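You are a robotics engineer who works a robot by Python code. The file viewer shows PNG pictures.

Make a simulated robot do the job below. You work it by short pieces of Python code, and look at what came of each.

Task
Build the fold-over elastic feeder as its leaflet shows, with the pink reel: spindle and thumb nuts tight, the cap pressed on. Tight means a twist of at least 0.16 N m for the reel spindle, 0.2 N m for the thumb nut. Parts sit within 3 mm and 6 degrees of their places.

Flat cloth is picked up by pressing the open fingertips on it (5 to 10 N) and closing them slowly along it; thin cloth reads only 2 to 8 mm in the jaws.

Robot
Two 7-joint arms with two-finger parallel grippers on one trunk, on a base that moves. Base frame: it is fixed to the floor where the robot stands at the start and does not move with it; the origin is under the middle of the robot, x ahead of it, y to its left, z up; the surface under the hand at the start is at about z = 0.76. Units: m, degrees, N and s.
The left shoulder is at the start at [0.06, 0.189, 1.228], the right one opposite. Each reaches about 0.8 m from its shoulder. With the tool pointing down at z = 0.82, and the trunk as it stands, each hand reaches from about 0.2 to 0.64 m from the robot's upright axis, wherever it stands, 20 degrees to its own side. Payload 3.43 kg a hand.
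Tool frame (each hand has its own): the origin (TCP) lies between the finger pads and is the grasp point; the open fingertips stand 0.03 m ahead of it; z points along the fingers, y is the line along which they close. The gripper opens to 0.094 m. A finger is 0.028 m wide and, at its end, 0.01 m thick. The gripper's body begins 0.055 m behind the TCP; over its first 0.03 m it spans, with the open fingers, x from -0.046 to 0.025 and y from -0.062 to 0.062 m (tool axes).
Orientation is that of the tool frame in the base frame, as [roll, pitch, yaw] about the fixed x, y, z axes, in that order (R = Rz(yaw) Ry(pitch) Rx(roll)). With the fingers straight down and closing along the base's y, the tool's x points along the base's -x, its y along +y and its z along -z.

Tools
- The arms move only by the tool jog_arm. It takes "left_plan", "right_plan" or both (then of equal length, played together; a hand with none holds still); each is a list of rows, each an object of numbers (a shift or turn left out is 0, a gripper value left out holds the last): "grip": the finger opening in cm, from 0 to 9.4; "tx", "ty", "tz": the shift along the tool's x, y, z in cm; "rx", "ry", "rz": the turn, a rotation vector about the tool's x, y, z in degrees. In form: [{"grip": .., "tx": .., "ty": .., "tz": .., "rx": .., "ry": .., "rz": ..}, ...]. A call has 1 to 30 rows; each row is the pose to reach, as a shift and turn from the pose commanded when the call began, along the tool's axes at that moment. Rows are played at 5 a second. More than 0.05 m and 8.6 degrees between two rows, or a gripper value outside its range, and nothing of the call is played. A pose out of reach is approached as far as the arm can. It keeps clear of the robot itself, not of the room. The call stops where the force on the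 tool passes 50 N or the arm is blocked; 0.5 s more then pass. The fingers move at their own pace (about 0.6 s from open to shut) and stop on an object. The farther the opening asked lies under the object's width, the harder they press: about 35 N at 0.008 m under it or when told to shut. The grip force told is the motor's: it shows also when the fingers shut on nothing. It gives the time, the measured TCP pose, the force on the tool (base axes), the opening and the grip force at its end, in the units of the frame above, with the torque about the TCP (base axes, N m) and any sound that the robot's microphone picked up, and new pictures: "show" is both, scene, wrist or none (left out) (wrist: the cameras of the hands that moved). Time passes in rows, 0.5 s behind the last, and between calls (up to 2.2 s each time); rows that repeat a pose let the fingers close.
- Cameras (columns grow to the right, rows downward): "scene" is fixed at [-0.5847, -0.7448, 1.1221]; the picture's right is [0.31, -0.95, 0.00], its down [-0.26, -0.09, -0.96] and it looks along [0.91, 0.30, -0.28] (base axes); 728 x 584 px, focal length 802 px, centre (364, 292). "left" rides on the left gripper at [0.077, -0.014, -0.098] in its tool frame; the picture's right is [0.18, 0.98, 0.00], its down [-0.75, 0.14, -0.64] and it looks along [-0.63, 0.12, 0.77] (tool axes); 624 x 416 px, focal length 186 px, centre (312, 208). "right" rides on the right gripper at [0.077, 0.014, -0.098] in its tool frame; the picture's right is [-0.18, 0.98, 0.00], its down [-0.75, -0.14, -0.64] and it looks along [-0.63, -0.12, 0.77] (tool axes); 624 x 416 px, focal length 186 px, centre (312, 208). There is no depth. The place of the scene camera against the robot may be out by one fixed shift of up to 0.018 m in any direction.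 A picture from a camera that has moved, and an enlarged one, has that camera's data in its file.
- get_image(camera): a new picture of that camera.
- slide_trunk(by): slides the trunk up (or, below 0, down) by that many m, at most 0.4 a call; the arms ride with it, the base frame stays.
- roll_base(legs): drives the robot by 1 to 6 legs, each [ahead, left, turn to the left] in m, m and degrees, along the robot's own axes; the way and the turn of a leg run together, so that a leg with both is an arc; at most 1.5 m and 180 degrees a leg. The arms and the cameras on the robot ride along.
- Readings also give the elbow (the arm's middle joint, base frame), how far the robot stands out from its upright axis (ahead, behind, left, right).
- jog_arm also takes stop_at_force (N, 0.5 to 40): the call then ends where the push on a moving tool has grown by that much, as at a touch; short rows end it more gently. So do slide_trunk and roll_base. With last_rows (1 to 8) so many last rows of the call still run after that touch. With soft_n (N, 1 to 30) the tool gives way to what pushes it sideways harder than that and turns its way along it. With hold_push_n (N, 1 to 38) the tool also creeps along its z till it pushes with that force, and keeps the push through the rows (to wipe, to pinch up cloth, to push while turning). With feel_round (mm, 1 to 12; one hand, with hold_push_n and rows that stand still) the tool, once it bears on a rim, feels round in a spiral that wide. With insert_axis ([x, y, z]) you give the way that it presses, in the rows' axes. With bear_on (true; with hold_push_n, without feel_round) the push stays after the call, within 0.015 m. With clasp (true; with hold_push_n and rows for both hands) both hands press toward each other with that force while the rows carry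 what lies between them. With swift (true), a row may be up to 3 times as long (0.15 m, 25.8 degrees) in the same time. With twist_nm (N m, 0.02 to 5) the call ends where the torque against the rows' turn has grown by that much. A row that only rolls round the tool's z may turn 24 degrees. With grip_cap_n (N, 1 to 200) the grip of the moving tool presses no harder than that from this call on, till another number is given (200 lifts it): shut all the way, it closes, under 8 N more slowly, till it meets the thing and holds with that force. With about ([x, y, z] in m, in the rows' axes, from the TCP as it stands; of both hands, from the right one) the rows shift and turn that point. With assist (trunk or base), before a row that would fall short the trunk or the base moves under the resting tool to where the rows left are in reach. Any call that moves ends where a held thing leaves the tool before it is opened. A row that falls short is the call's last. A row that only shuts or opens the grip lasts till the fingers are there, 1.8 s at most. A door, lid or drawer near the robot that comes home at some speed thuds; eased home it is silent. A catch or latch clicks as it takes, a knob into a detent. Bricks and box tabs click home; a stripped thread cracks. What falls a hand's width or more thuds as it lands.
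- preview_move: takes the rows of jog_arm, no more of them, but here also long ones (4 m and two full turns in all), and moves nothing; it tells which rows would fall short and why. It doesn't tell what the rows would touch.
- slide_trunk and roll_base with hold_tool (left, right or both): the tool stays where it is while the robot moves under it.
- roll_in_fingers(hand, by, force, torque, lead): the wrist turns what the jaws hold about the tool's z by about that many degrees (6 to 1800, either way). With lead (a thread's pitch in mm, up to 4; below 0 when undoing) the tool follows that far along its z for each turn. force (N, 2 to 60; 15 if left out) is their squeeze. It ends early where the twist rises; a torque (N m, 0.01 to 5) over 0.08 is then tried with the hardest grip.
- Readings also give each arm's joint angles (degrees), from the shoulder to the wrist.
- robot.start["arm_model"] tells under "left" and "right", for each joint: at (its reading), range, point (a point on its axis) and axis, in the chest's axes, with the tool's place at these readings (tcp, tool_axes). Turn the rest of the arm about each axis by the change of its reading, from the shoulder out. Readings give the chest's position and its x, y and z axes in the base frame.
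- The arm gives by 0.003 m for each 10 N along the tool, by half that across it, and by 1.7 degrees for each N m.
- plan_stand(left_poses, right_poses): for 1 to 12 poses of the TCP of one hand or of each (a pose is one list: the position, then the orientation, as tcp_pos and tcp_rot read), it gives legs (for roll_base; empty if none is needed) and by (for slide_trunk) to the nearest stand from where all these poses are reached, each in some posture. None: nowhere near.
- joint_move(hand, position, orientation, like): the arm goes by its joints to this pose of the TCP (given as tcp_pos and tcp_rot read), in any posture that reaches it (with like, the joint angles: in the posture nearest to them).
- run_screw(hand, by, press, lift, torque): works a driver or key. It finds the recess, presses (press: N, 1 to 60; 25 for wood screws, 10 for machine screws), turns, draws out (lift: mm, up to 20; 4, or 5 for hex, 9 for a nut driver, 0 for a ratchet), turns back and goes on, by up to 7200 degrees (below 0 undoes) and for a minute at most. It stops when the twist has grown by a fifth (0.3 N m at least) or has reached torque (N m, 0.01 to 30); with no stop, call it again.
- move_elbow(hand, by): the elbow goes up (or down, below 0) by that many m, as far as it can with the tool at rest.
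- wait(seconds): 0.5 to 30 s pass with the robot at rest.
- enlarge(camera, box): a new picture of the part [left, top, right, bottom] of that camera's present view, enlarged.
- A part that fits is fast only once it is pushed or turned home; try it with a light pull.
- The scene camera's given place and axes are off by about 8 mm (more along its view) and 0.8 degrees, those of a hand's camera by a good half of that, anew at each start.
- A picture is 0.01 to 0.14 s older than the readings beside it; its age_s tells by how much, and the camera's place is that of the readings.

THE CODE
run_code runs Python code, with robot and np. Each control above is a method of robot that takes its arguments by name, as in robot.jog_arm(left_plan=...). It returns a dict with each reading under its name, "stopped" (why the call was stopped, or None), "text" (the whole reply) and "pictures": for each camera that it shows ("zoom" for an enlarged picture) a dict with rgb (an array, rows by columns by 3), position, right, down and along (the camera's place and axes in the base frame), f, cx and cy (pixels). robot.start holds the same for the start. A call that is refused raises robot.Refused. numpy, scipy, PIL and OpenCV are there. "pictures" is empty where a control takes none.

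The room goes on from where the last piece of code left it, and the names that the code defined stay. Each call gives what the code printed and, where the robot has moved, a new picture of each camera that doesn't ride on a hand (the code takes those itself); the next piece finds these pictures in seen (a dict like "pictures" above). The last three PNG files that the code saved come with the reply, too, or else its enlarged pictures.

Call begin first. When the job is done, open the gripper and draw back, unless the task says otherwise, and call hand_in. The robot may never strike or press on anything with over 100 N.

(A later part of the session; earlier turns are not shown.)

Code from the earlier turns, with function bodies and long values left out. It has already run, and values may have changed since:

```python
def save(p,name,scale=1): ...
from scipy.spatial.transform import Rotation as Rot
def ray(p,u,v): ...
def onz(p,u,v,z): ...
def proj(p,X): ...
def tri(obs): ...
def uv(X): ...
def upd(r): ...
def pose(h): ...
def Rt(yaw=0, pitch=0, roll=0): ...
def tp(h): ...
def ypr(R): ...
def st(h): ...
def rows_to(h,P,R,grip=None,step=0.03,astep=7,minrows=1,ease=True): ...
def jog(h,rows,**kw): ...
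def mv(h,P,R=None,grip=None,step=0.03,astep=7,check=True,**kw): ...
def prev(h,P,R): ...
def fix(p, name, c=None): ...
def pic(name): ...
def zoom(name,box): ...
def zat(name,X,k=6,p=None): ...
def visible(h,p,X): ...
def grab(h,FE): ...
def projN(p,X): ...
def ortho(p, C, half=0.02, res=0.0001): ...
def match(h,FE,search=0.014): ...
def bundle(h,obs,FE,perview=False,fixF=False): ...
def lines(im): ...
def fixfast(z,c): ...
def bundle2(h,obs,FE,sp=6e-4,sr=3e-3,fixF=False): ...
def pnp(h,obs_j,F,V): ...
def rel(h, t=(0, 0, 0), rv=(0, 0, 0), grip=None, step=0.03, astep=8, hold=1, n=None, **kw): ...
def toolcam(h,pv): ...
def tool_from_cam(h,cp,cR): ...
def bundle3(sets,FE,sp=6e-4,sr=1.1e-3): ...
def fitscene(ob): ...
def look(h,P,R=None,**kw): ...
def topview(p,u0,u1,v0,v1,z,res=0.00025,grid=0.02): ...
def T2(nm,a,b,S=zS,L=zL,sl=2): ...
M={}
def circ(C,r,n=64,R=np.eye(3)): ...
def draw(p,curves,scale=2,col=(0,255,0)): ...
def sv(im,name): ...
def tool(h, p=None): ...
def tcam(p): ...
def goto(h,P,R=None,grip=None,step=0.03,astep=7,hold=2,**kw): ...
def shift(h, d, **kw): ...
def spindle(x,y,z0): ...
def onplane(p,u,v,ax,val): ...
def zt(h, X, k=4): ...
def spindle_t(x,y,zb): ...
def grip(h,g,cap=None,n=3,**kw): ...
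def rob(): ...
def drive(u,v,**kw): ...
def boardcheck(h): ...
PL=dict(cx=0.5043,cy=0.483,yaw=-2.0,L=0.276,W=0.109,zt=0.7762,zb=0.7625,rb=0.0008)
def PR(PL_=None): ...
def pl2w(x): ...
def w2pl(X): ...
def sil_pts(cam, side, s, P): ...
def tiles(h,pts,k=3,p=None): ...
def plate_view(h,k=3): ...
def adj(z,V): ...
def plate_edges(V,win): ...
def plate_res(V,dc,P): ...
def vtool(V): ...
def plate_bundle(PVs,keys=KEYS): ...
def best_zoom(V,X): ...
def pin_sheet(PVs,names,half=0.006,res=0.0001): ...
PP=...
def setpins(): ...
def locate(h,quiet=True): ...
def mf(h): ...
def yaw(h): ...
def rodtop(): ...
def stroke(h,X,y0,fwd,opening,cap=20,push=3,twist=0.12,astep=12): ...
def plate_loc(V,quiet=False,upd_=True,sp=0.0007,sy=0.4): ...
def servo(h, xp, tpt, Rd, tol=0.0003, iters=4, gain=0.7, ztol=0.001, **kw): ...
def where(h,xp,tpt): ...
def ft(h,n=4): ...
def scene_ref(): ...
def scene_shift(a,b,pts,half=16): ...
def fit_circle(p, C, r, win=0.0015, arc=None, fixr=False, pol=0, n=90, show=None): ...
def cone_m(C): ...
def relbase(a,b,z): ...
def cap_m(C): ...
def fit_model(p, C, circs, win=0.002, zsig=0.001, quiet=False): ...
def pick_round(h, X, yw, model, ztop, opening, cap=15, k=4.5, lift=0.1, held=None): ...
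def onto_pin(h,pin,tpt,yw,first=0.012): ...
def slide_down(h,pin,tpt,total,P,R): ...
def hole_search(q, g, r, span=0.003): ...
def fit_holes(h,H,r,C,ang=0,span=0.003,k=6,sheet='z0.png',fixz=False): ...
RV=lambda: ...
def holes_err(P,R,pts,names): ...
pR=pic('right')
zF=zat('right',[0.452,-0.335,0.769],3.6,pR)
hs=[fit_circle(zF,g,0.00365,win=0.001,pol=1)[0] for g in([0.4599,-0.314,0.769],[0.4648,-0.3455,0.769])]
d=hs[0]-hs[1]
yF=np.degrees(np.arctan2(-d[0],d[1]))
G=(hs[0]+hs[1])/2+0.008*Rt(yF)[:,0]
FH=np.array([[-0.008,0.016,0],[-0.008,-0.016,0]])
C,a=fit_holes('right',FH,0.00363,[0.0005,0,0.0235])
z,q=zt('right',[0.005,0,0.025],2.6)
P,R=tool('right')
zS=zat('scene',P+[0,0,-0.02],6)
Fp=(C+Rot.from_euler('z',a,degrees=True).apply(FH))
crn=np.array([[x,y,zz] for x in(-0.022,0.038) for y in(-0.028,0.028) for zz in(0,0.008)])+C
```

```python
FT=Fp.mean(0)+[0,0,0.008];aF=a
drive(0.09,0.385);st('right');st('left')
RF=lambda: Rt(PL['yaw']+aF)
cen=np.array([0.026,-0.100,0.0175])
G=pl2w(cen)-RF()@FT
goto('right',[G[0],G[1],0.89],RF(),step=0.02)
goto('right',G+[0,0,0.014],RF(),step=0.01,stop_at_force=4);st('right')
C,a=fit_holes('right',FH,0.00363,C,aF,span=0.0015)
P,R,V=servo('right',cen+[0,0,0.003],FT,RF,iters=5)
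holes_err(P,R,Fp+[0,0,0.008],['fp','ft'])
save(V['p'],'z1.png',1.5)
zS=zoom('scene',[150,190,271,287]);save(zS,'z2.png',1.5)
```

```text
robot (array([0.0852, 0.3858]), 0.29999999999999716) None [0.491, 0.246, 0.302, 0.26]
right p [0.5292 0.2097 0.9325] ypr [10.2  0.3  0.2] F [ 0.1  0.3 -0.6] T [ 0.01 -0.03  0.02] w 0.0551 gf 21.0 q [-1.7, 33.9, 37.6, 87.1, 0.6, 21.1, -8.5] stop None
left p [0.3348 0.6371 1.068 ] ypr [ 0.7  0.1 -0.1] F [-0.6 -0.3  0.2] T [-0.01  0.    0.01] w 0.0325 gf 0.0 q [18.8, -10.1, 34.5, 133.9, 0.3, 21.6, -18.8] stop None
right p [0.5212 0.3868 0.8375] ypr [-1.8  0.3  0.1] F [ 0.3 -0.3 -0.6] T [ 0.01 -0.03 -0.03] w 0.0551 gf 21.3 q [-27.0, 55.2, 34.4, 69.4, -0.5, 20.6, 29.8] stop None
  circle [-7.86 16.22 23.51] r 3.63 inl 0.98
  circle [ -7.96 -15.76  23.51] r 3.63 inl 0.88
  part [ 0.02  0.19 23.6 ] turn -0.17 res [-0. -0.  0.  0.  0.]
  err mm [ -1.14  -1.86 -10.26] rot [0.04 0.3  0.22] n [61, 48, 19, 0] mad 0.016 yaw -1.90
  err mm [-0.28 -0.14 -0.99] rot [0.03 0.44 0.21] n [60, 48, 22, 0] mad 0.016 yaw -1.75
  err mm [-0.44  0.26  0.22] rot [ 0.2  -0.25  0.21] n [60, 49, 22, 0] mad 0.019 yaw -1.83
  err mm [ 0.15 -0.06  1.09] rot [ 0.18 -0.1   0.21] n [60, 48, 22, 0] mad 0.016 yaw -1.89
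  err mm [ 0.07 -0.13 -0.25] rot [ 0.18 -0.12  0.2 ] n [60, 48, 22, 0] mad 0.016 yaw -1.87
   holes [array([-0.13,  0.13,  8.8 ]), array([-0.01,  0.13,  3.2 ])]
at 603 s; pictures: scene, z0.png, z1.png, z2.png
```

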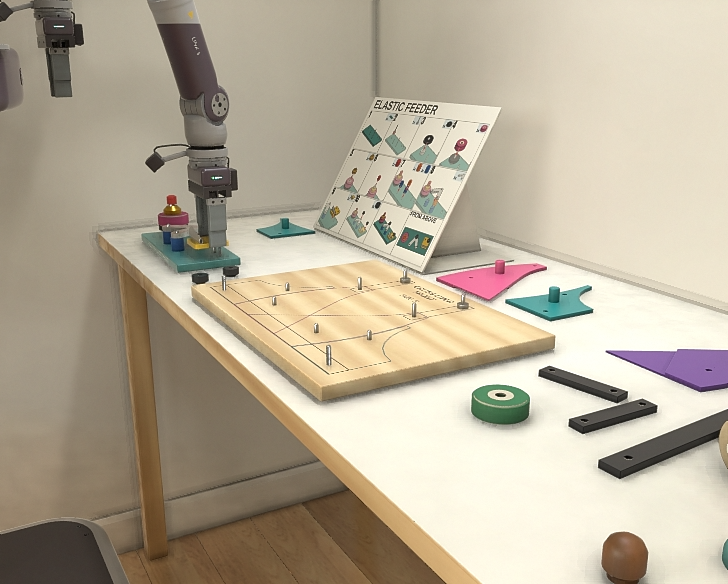

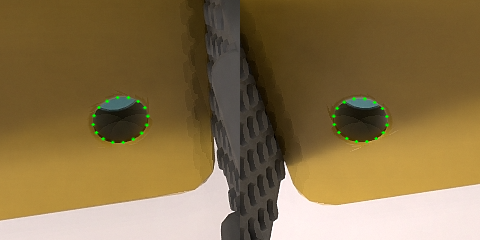

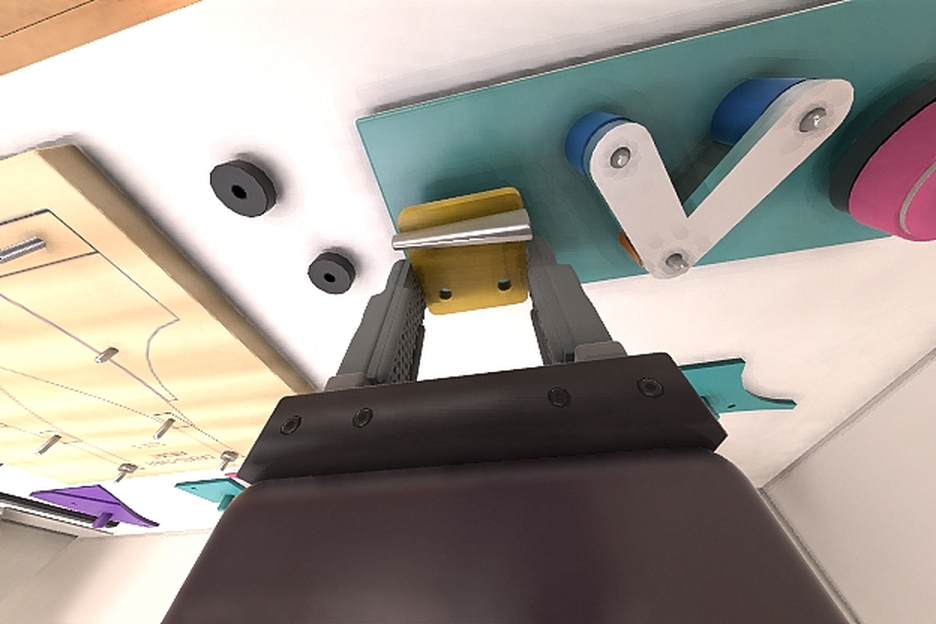

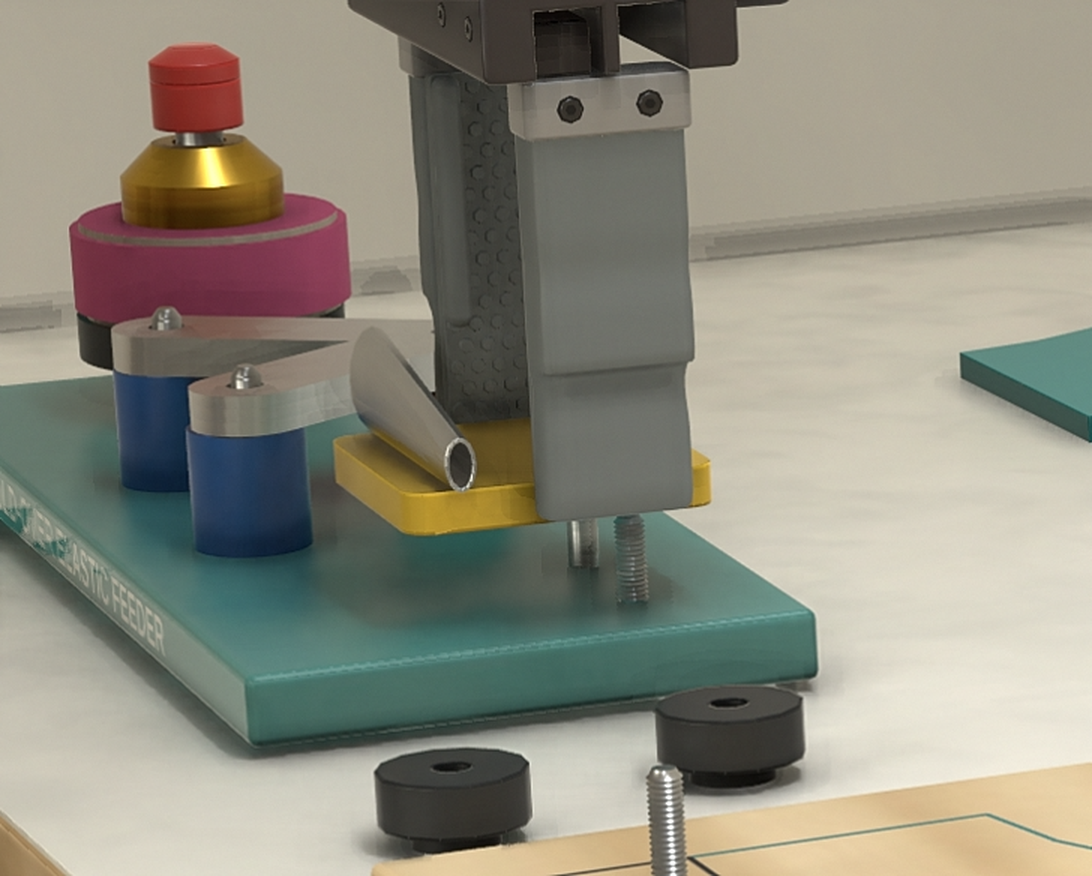

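```python
r=rel('right',[0,0,0.011],step=0.0007,hold=2,stop_at_force=3);st('right')
P,R,V=locate('right');holes_err(P,R,Fp+[0,0,0.008],['fp','ft'])
if not r['stopped']:
    r=rel('right',[0,0,0.012],step=0.0007,hold=2,stop_at_force=3);st('right')
    P,R,V=locate('right');holes_err(P,R,Fp+[0,0,0.008],['fp','ft'])
z,q=zt('right',[0,0.0,0.025],2.6);save(z,'z1.png',1.2)
zS=zoom('scene',[150,190,271,287]);save(zS,'z2.png',1.5)
```

```text
right p [0.5197 0.3849 0.8177] ypr [-1.8 -0.2  0.1] F [-0.2 -0.2  0.5] T [-0.02 -0.01 -0.02] w 0.0551 gf 21.0 q [-26.5, 59.1, 34.0, 66.8, 0.6, 20.0, 28.3] stop None
   holes [array([ 0.26, -0.31, -2.03]), array([ 0.38, -0.31, -7.64])]
  >> stopped in row 15 (right hand): the force on the tool changed by as much as was asked; the commanded pose now lies on the row's line, as far along as the tool got
right p [0.5199 0.3849 0.808 ] ypr [-1.8 -0.2  0.1] F [-1.2  1.1 -0.6] T [-0.01  0.02  0.04] w 0.0551 gf 20.7 q [-26.6, 61.0, 33.7, 65.3, 0.7, 20.0, 28.1] stop stopped in row 15 (right hand): the force on the tool changed by as much as was asked; the commanded pose now lies on the row's line, as far along as the tool got
   holes [array([  0.6 ,   0.27, -11.02]), array([  0.75,   0.27, -16.62])]
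at 610 s; pictures: scene, z1.png, z2.png
```

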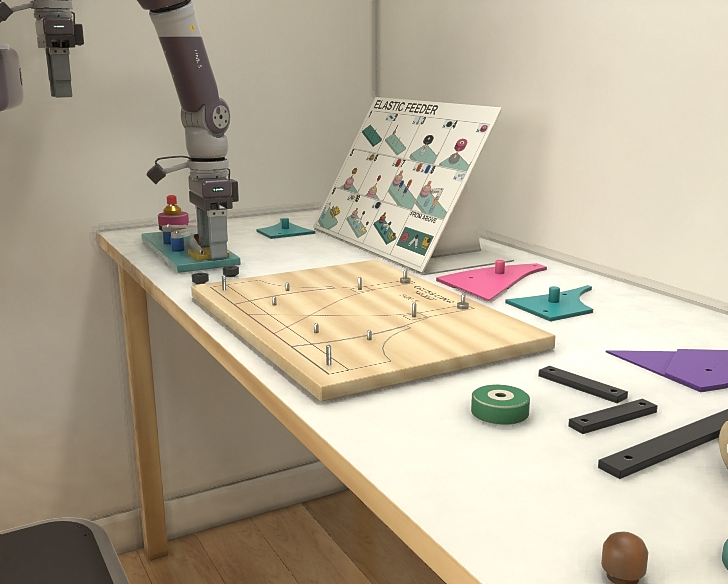

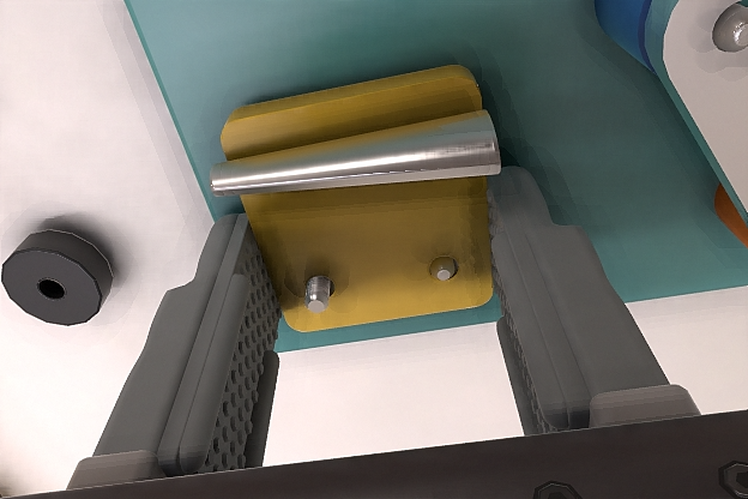

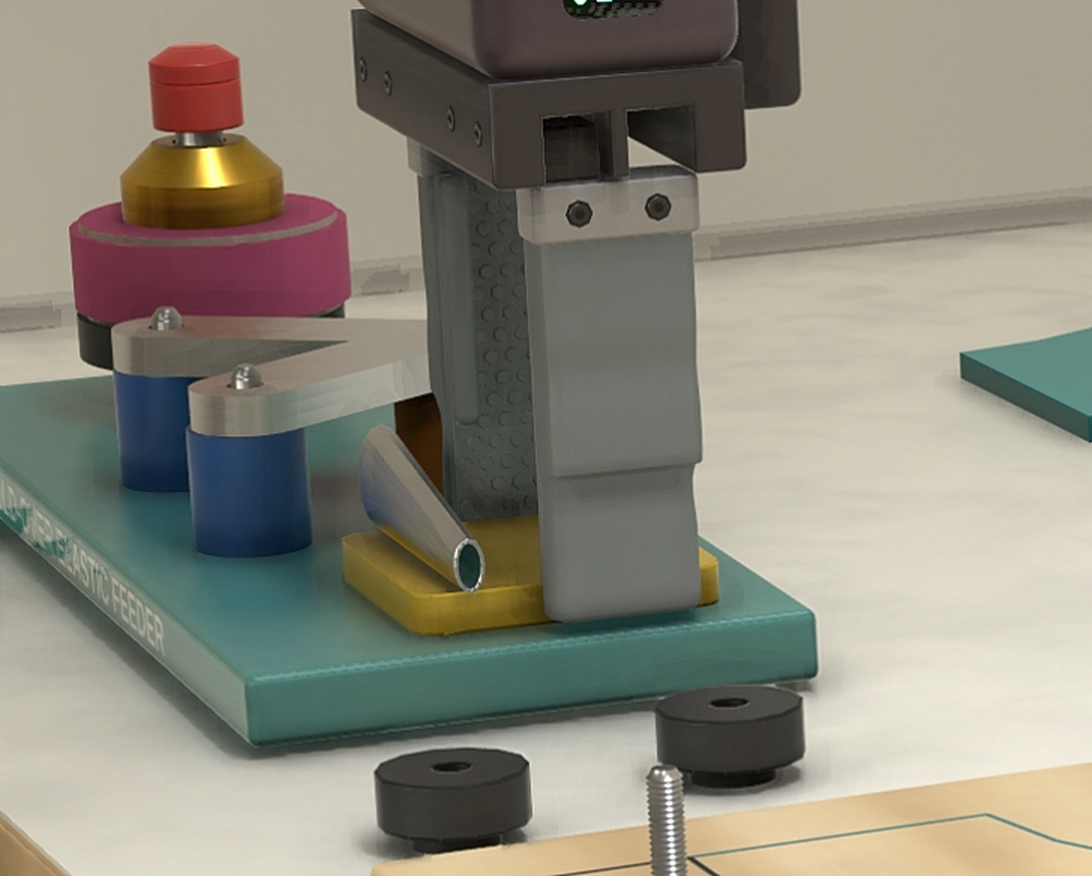

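```python
jog('right',[dict(grip=6.3)]*3)
rel('right',[0,0,-0.02],step=0.005);rel('right',[0,0,-0.06],step=0.02);st('right')
goto('right',[0.55,0.35,0.89],Rt(0),grip=4.2,step=0.02);st('right')
P,R,V=locate('right',False)
zN=adj(zat('right',[0.50,0.33,0.775],2.2),V)
sv(topview(zN,0.435,0.565,0.25,0.43,0.7752,res=0.00015,grid=0.01),'t.png')
zS=zoom('scene',[170,215,260,287])
for nm in('nut1','nut2'):
    z=adj(zat('right',M[nm],6),V);c,r_=fit_circle(z,M[nm]+[0,0.001,0],0.003,win=0.002,pol=1);M[nm]=c;fit_circle(z,c,0.0135,arc=(-80,80),pol=1)
def nut_m(c): return [circ(c,0.0135,40),circ(c-[0,0,0.010],0.0135,40),circ(c-[0,0,0.014],0.008,24),circ(c,0.003,12)]
sv(draw(zS,nut_m(M['nut1'])+nut_m(M['nut2']),2),'z2.png')
```

```text
right p [0.5192 0.3857 0.8872] ypr [-1.8 -0.2  0.1] F [-0.1 -0.2  0.4] T [-0.03 -0.04  0.01] w 0.0632 gf 0.0 q [-26.8, 46.8, 34.3, 75.1, 0.5, 23.9, 28.5] stop None
right p [0.5491 0.3481 0.8919] ypr [-0.1  0.1 -0.2] F [-0.4 -0.4 -0.3] T [-0.02  0.01  0.  ] w 0.042 gf 0.0 q [-20.6, 47.7, 32.7, 73.3, -0.5, 26.1, 21.4] stop None
plate: n [5, 90, 40, 4] mad 0.011 pose 0.5045 0.4861 -1.78
  circle [460.59 275.36 775.18] r 3.67 inl 0.69
  circle [460.83 275.53 775.18] r 13.29 inl 0.93
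  circle [518.52 293.47 775.  ] r 3.98 inl 0.72
  circle [518.48 293.49 775.  ] r 13.23 inl 0.97
at 614 s; pictures: scene, t.png, z2.png
```

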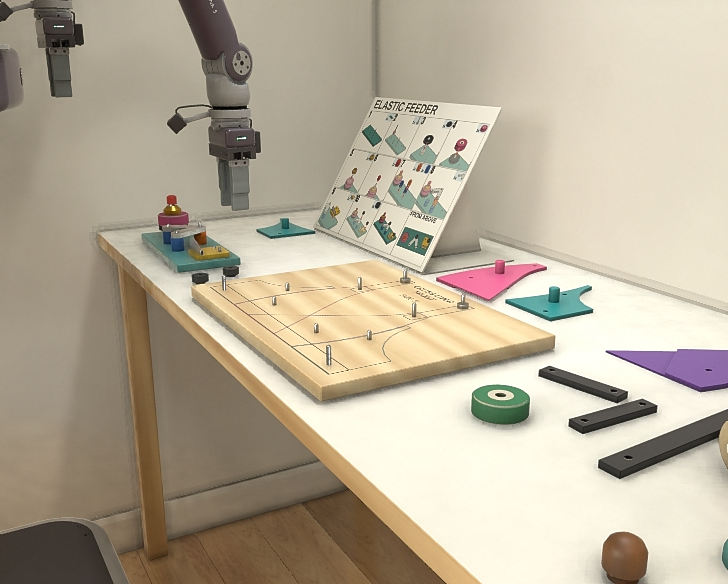

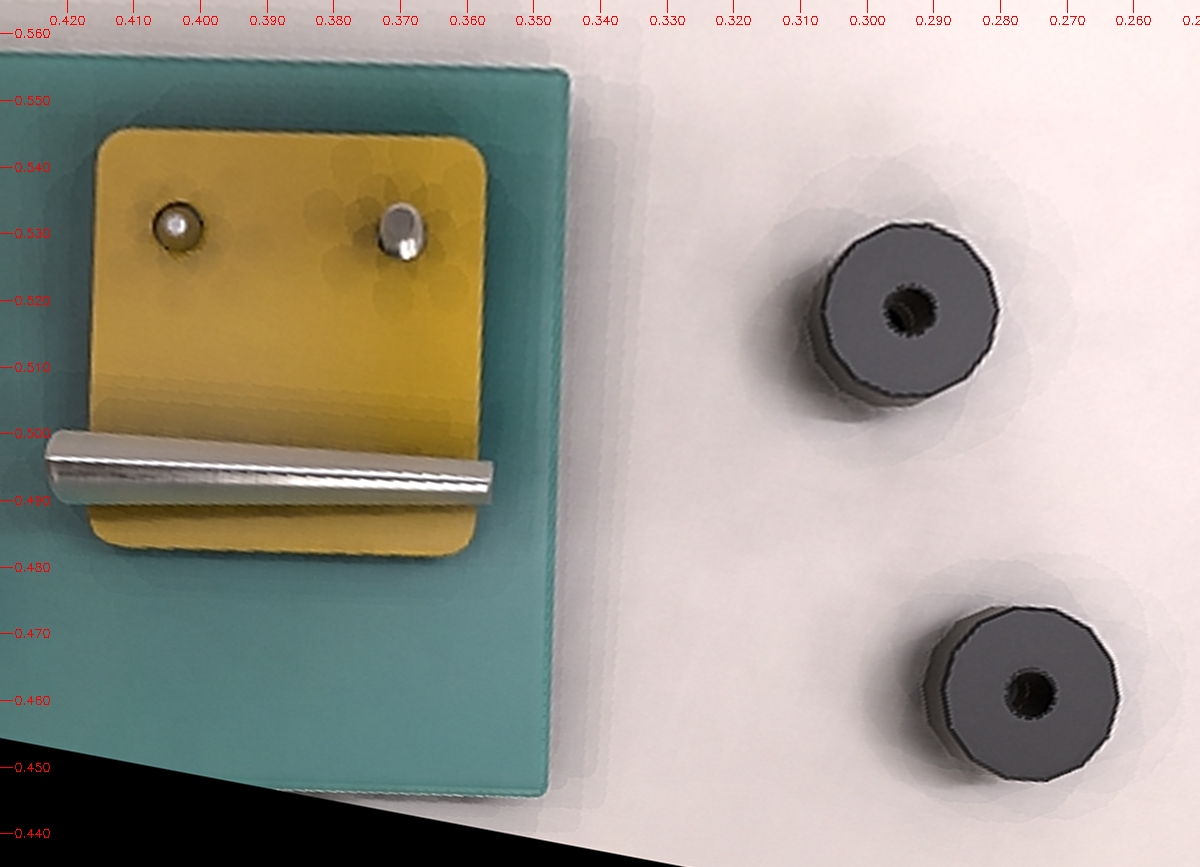

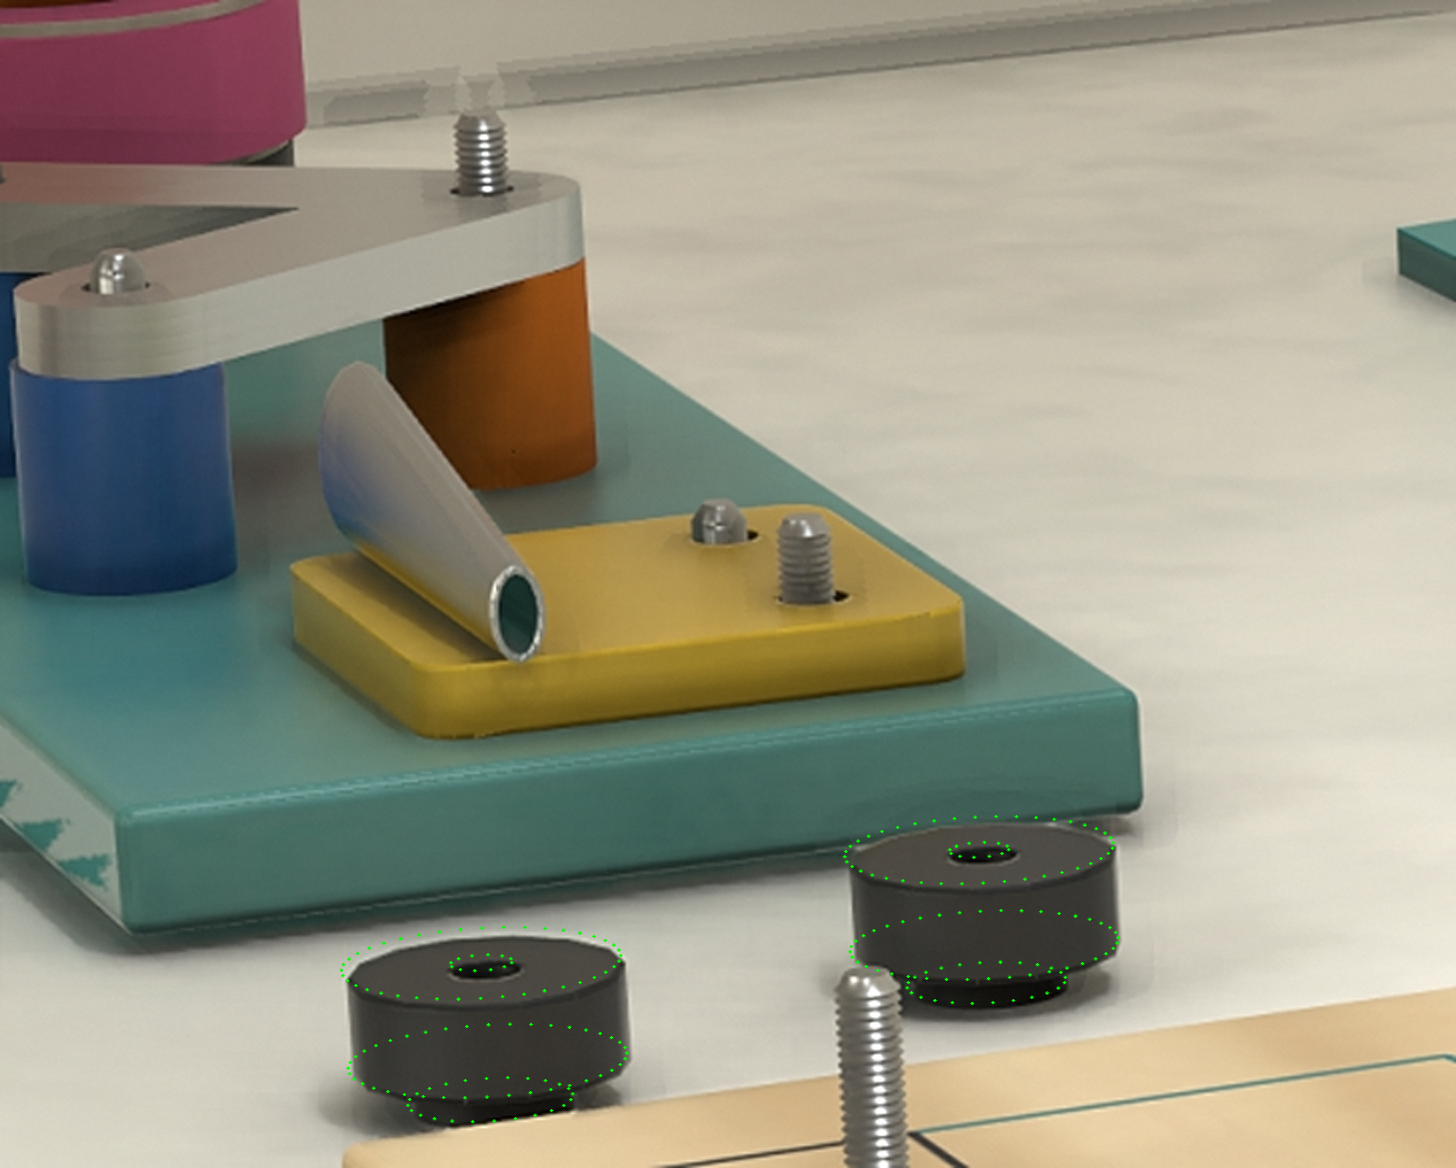

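```python
NUTM=[([0,0,0.0003],0.01315,(85,275),1),([0,0,0.0093],0.01315,(-70,70),1),([0,0,0],0.0037,None,0)]
NUTH=[([0,0,0.0003],0.01315,(125,235),0),([0,0,0.0093],0.01315,(-60,60),0),([0,0,0],0.0037,None,0)]
M['nut1'][2]=M['nut2'][2]=0.7746
C=pick_round('right',M['nut2'],0,NUTM,0.022,4.0,cap=20,held=NUTH)
```

```text
right p [0.5164 0.2922 0.8173] ypr [-0.  -0.1 -0. ] F [ 1.   0.3 -0.2] T [ 0.01 -0.01 -0.03] w 0.0402 gf 0.1 q [-14.6, 53.9, 39.0, 73.5, 0.2, 13.5, 14.8] stop None
  model [-1.75 -0.56 40.94] inl 0.57
  model [ 0.13  0.66 23.24] inl 0.58
right p [0.5196 0.2922 0.7998] ypr [-0.3 -0.7  0.2] F [ 0.3 -0.   2.1] T [ 0.    0.06 -0.04] w 0.0261 gf 20.6 q [-14.2, 58.0, 38.1, 70.3, 1.2, 14.0, 13.8] stop None
right p [0.5193 0.2922 0.8985] ypr [-0.3 -0.7  0.2] F [-0.6 -1.1  0. ] T [ 0.05 -0.01  0.  ] w 0.0261 gf 21.2 q [-14.3, 39.9, 37.8, 82.7, 0.8, 20.0, 14.4] stop None
  model [ 1.46  0.36 22.51] inl 0.66
at 625 s; pictures: scene, z0.png
```

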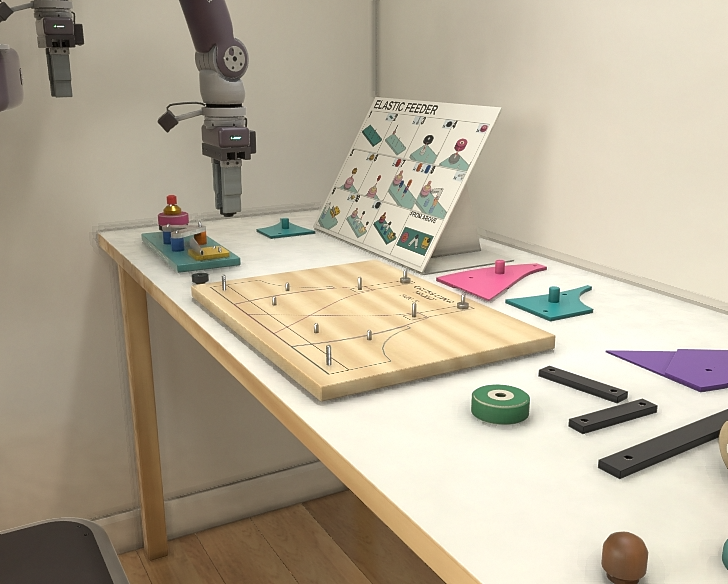

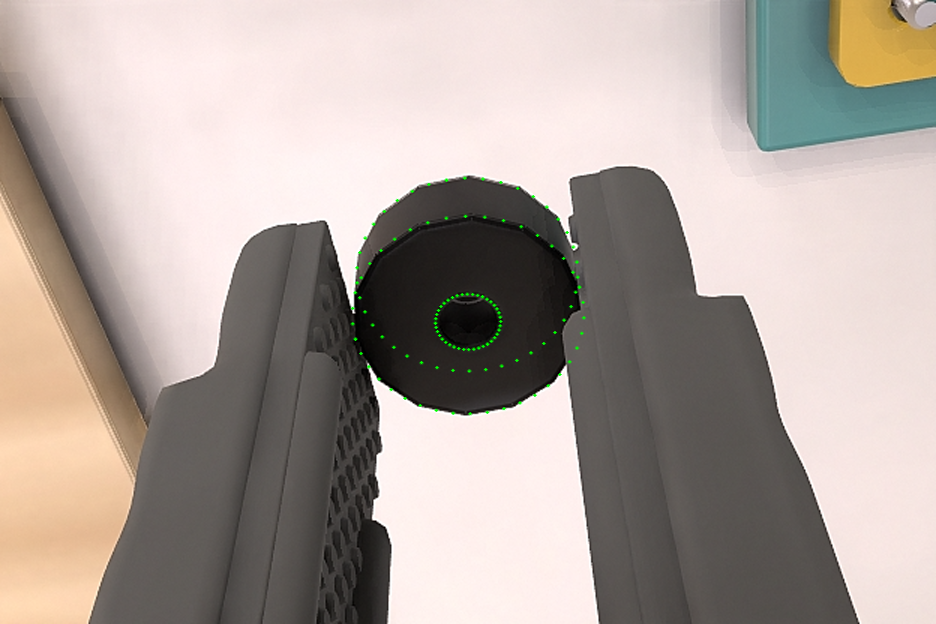

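```python
NUT_T=np.array([0.0005,0.0002,0.038])
yS=-16.5
goto('right',[*M['pinB'][:2],0.90],Rt(yS),step=0.02)
goto('right',M['pinB']+[0,0,0.038+0.012],Rt(yS),step=0.01,stop_at_force=4);st('right')
P,R,V=servo('right',np.array(PP['pinB'])+[0,0,0.004],NUT_T,Rt(yS))
z,q=zt('right',[0,0,0.028],5);C=fit_model(q,[0.0005,0.0002,0.024],NUTH,win=0.0015,zsig=0.0001)
zS=zat('scene',M['pinB']+[0,0,0.006],12)
def nut_t(T): return [circ(T-[0,0,0.014],0.0132,40),circ(T-[0,0,0.0047],0.0132,40),circ(T,0.008,24)]
sv(draw(zS,[c@R.T+P for c in nut_t(NUT_T)]+[circ(M['pinB'],0.002,8),circ(M['pinB']-[0,0,0.009],0.003,12)]+[np.array([[x,y,0.03] for x in(-0.0132,0.0132) for y in(-0.014,0.014)])@R.T+P],1.6),'z2.png')
```

```text
right p [0.5309 0.4833 0.8661] ypr [-16.4   0.2   0.1] F [-0.1 -0.2 -0.9] T [-0.02 -0.01 -0.01] w 0.0261 gf 20.4 q [-36.6, 61.0, 25.7, 59.4, -0.1, 33.6, 53.5] stop None
  err mm [-1.45 -3.11 -7.28] rot [0.05 0.21 0.28] n [67, 62, 37, 5] mad 0.016 yaw -1.69
  err mm [-0.89 -1.11 -1.3 ] rot [0.07 0.18 0.15] n [68, 57, 37, 4] mad 0.014 yaw -1.82
  err mm [ 0.23 -0.76 -0.4 ] rot [0.06 0.18 0.15] n [68, 56, 37, 4] mad 0.015 yaw -1.83
  err mm [ 0.28  0.1  -0.39] rot [0.03 0.17 0.22] n [68, 56, 37, 4] mad 0.017 yaw -1.75
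  model [ 0.88  0.2  23.27] inl 0.66
at 631 s; pictures: scene, z2.png
```

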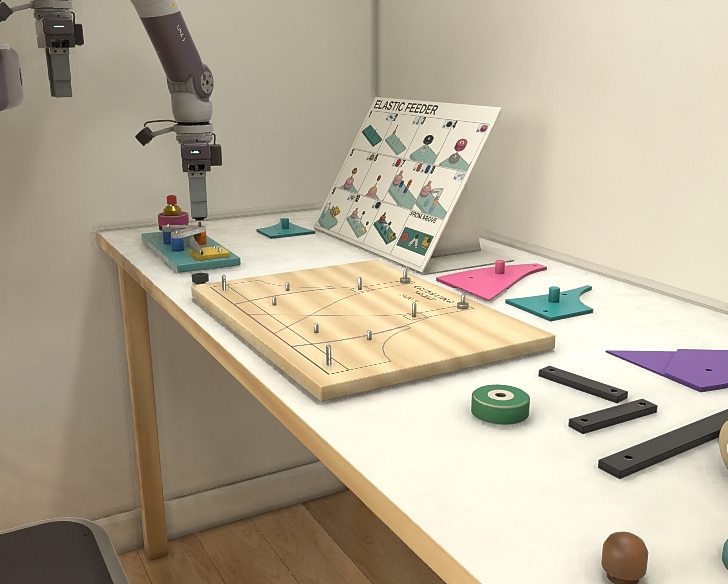

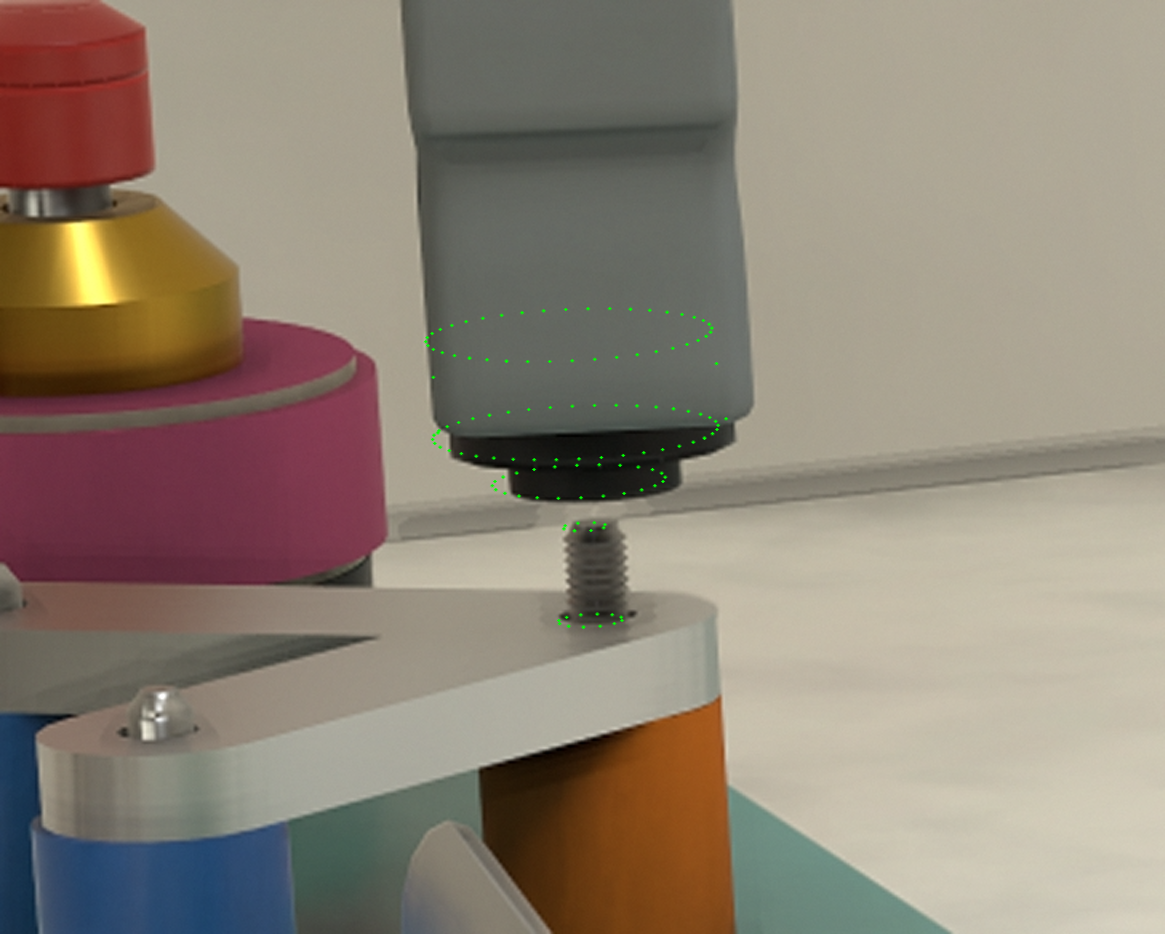

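```python
NUT_T=np.array([0.0000,0.0002,0.0376])
r=rel('right',[0.0002,0,0.012],step=0.0006,hold=2,stop_at_force=3);st('right')
P,R,V=where('right',PP['pinB'],NUT_T)
zS=zat('scene',M['pinB']+[0,0,0.006],12);save(zS,'z2.png',1.3)
```

```text
>> stopped in row 11 (right hand): the force on the tool changed by as much as was asked; the commanded pose now lies on the row's line, as far along as the tool got
right p [0.5285 0.4802 0.856 ] ypr [-16.4   0.1   0.1] F [-1.1  0.6 -0.8] T [0.03 0.03 0.01] w 0.0261 gf 21.1 q [-36.4, 62.5, 25.9, 58.7, 0.1, 32.6, 53.0] stop stopped in row 11 (right hand): the force on the tool changed by as much as was asked; the commanded pose now lies on the row's line, as far along as the tool got
  part - target mm [0.62 0.03 0.15] ypr [-16.35   0.05   0.05] mad 0.012 plate 0.5038 0.4852 -1.81
at 634 s; pictures: scene, z2.png
```

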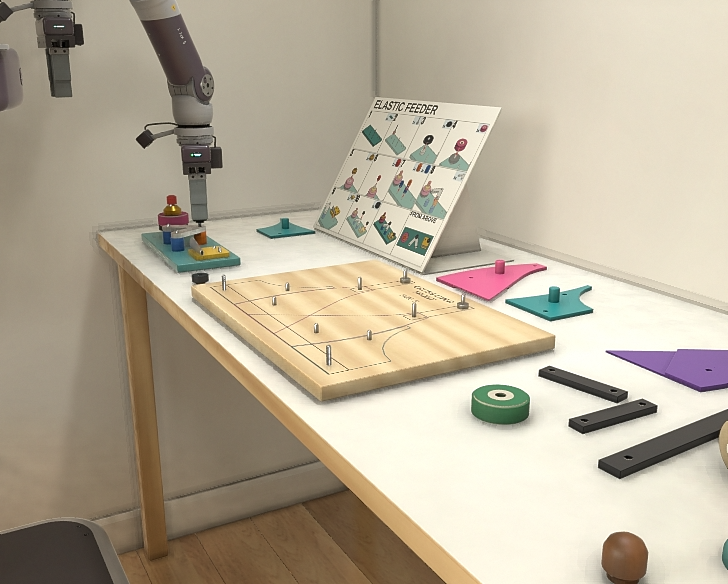

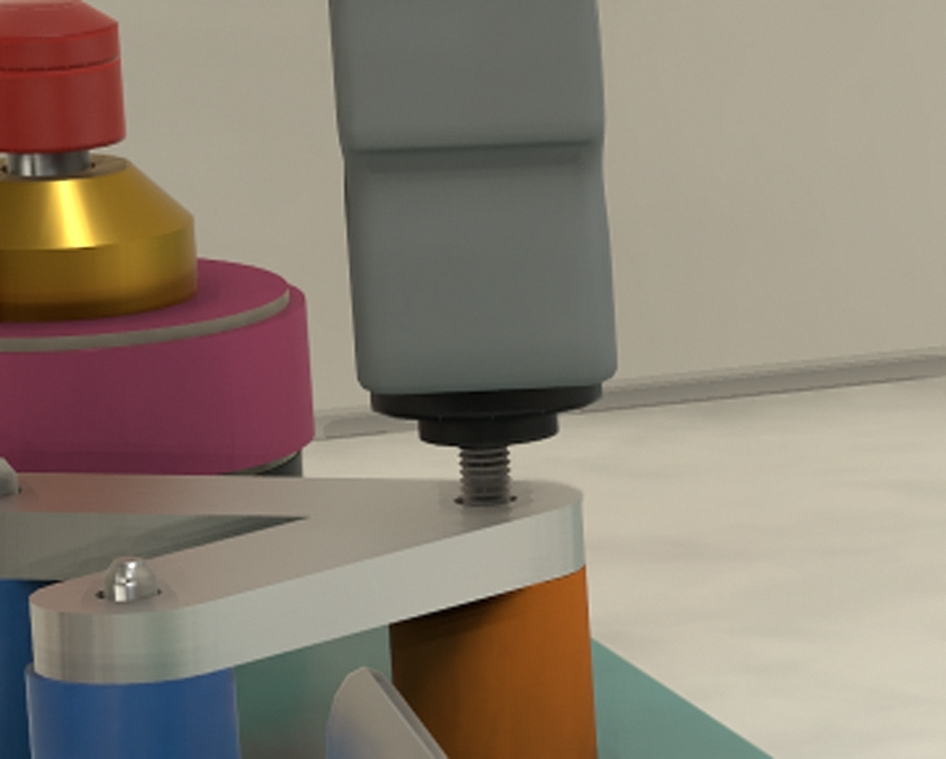

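```python
rel('right',[0.0003,0,-0.0015],n=2,hold=2)
P,R,V=servo('right',np.array(PP['pinB'])+[0,0,0.0015],NUT_T,Rt(yS),tol=0.0002,iters=6,gain=0.6,ztol=0.0009)
r=rel('right',[0,0,0.009],step=0.0005,hold=2,stop_at_force=3);st('right')
P,R,V=where('right',PP['pinB'],NUT_T)
zS=zat('scene',M['pinB']+[0,0,0.006],12);save(zS,'z2.png',1.3)
```

```text
err mm [0.22 0.92 0.03] rot [ 0.04  0.2  -0.28] n [68, 56, 37, 3] mad 0.013 yaw -1.92
  err mm [0.38 0.74 0.06] rot [ 0.02  0.2  -0.29] n [67, 56, 37, 4] mad 0.013 yaw -1.77
  err mm [-0.47 -0.16  0.03] rot [-0.01  0.15 -0.34] n [68, 56, 37, 3] mad 0.014 yaw -1.82
  err mm [ 0.08 -0.62 -0.03] rot [-0.08  0.13  0.15] n [69, 56, 37, 5] mad 0.015 yaw -1.85
  err mm [ 0.1   0.45 -0.07] rot [-0.04  0.13  0.18] n [68, 55, 37, 3] mad 0.015 yaw -1.80
  err mm [ 0.16  0.39 -0.04] rot [-0.04  0.13  0.18] n [68, 55, 37, 3] mad 0.015 yaw -1.80
  err mm [-0.68 -0.48 -0.  ] rot [-0.07  0.12  0.14] n [68, 56, 37, 3] mad 0.012 yaw -1.84
  >> stopped in row 12 (right hand): the force on the tool changed by as much as was asked; the commanded pose now lies on the row's line, as far along as the tool got
right p [0.5288 0.4809 0.8535] ypr [-16.4  -0.    0. ] F [-0.7  0.6  0.1] T [0.06 0.01 0.01] w 0.0261 gf 20.7 q [-36.5, 63.2, 25.8, 58.3, 0.0, 32.6, 53.2] stop stopped in row 12 (right hand): the force on the tool changed by as much as was asked; the commanded pose now lies on the row's line, as far along as the tool got
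  part - target mm [-0.01  0.26 -3.22] ypr [-16.36   0.05  -0.03] mad 0.013 plate 0.5034 0.4859 -1.85
at 642 s; pictures: scene, z2.png
```

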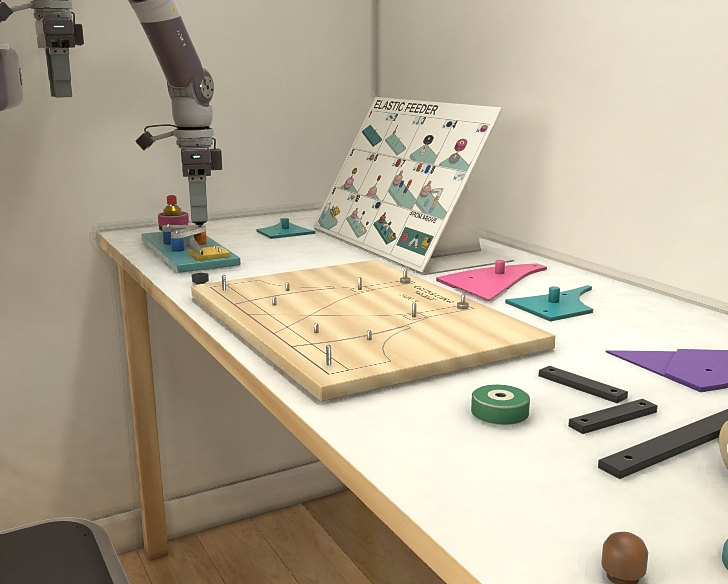

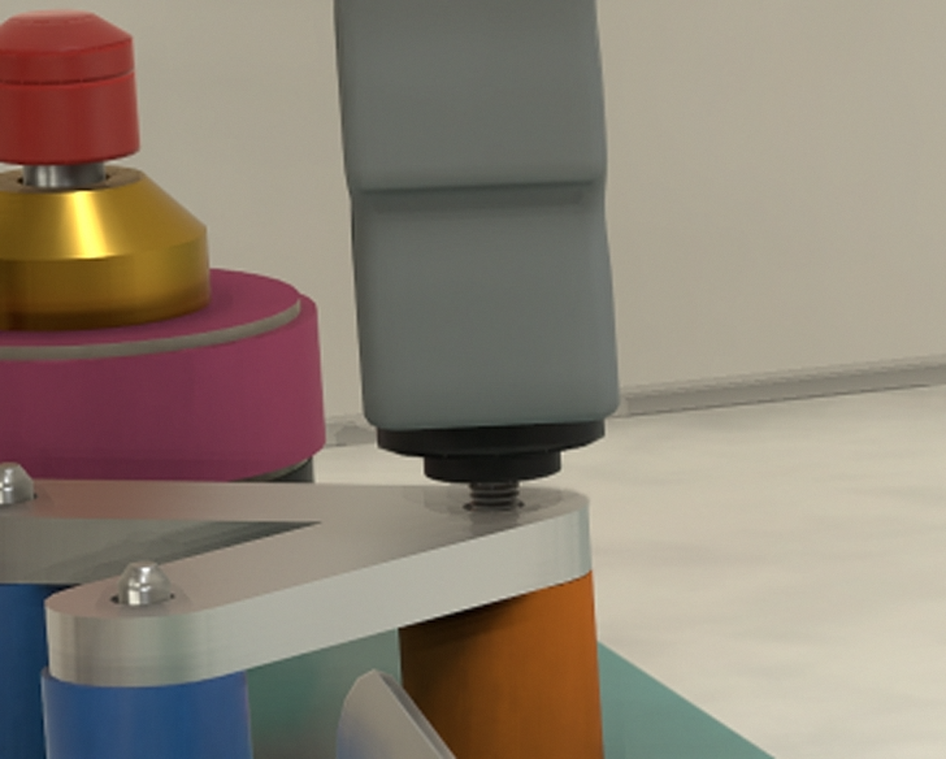

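```python
def stroke(h,xp,y0,fwd,opening,cap=20,push=3,twist=0.1,astep=12,lift=0):
    jog(h,[dict(grip=opening)]*2)
    if lift: rel(h,[0,0,-lift],step=0.006,hold=1)
    rel(h,rv=[0,0,yaw(h)-y0],astep=20,hold=2)
    if lift:
        servo(h,np.array(xp)+[0,0,lift*0.8],[0,0,0],Rt(y0),tol=0.0008,iters=1,ztol=0.002,gain=0.7)
    servo(h,xp,[0,0,0],Rt(y0),tol=0.0005,iters=2,ztol=0.001,gain=0.65,**(dict(stop_at_force=4) if lift else {}))
    jog(h,[dict(grip=0.0)]*3,grip_cap_n=cap);st(h)
    kw=dict(hold_push_n=push) if push else {}
    r=rel(h,rv=[0,0,fwd],astep=astep,hold=2,twist_nm=twist,**kw);st(h);return r
r=rel('right',rv=[0,0,95],astep=8,hold=2,hold_push_n=3,twist_nm=0.1);st('right')
P,R,V=where('right',PP['pinB'],NUT_T)
BOXB=[170,200,231,249]
a=zoom('scene',BOXB)
if not r['stopped']:
    r=stroke('right',np.array(PP['pinB'])+[0,0,0.0333],110,221,3.5)
    P,R,V=where('right',PP['pinB'],NUT_T)
b=zoom('scene',BOXB)
sv(np.hstack([a['rgb'],b['rgb']]),'z2.png')
```

```text
right p [0.5287 0.4809 0.8532] ypr [-111.5   -0.1    0.1] F [-2.1  0.9  2.2] T [0.01 0.02 0.06] w 0.0261 gf 21.0 q [-36.5, 63.3, 25.8, 58.1, 0.0, 32.7, 148.4] stop None
  part - target mm [ 0.12  0.04 -3.78] ypr [-111.47    0.14   -0.07] mad 0.016 plate 0.5036 0.4858 -1.80
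  err mm [-0.13  0.15  0.14] rot [0.17 0.03 0.19] n [48, 40, 0, 0] mad 0.013 yaw -1.88
right p [0.5271 0.4802 0.8509] ypr [110.4  -0.3  -0.1] F [ 2.  -2.1 -0.6] T [-0.01 -0.04  0.  ] w 0.0259 gf 20.4 q [-36.7, 63.2, 26.0, 58.3, -0.6, 32.3, -72.6] stop None
right p [0.5286 0.4811 0.8507] ypr [-111.3   -0.     0.1] F [-1.1  0.2  2.8] T [ 0.    0.   -0.01] w 0.0259 gf 20.3 q [-36.5, 63.5, 25.9, 57.8, 0.1, 32.7, 148.1] stop None
  part - target mm [ 0.15  0.17 -5.53] ypr [-111.23    0.13   -0.04] mad 0.015 plate 0.5036 0.4858 -1.81
at 654 s; pictures: scene, z2.png
```

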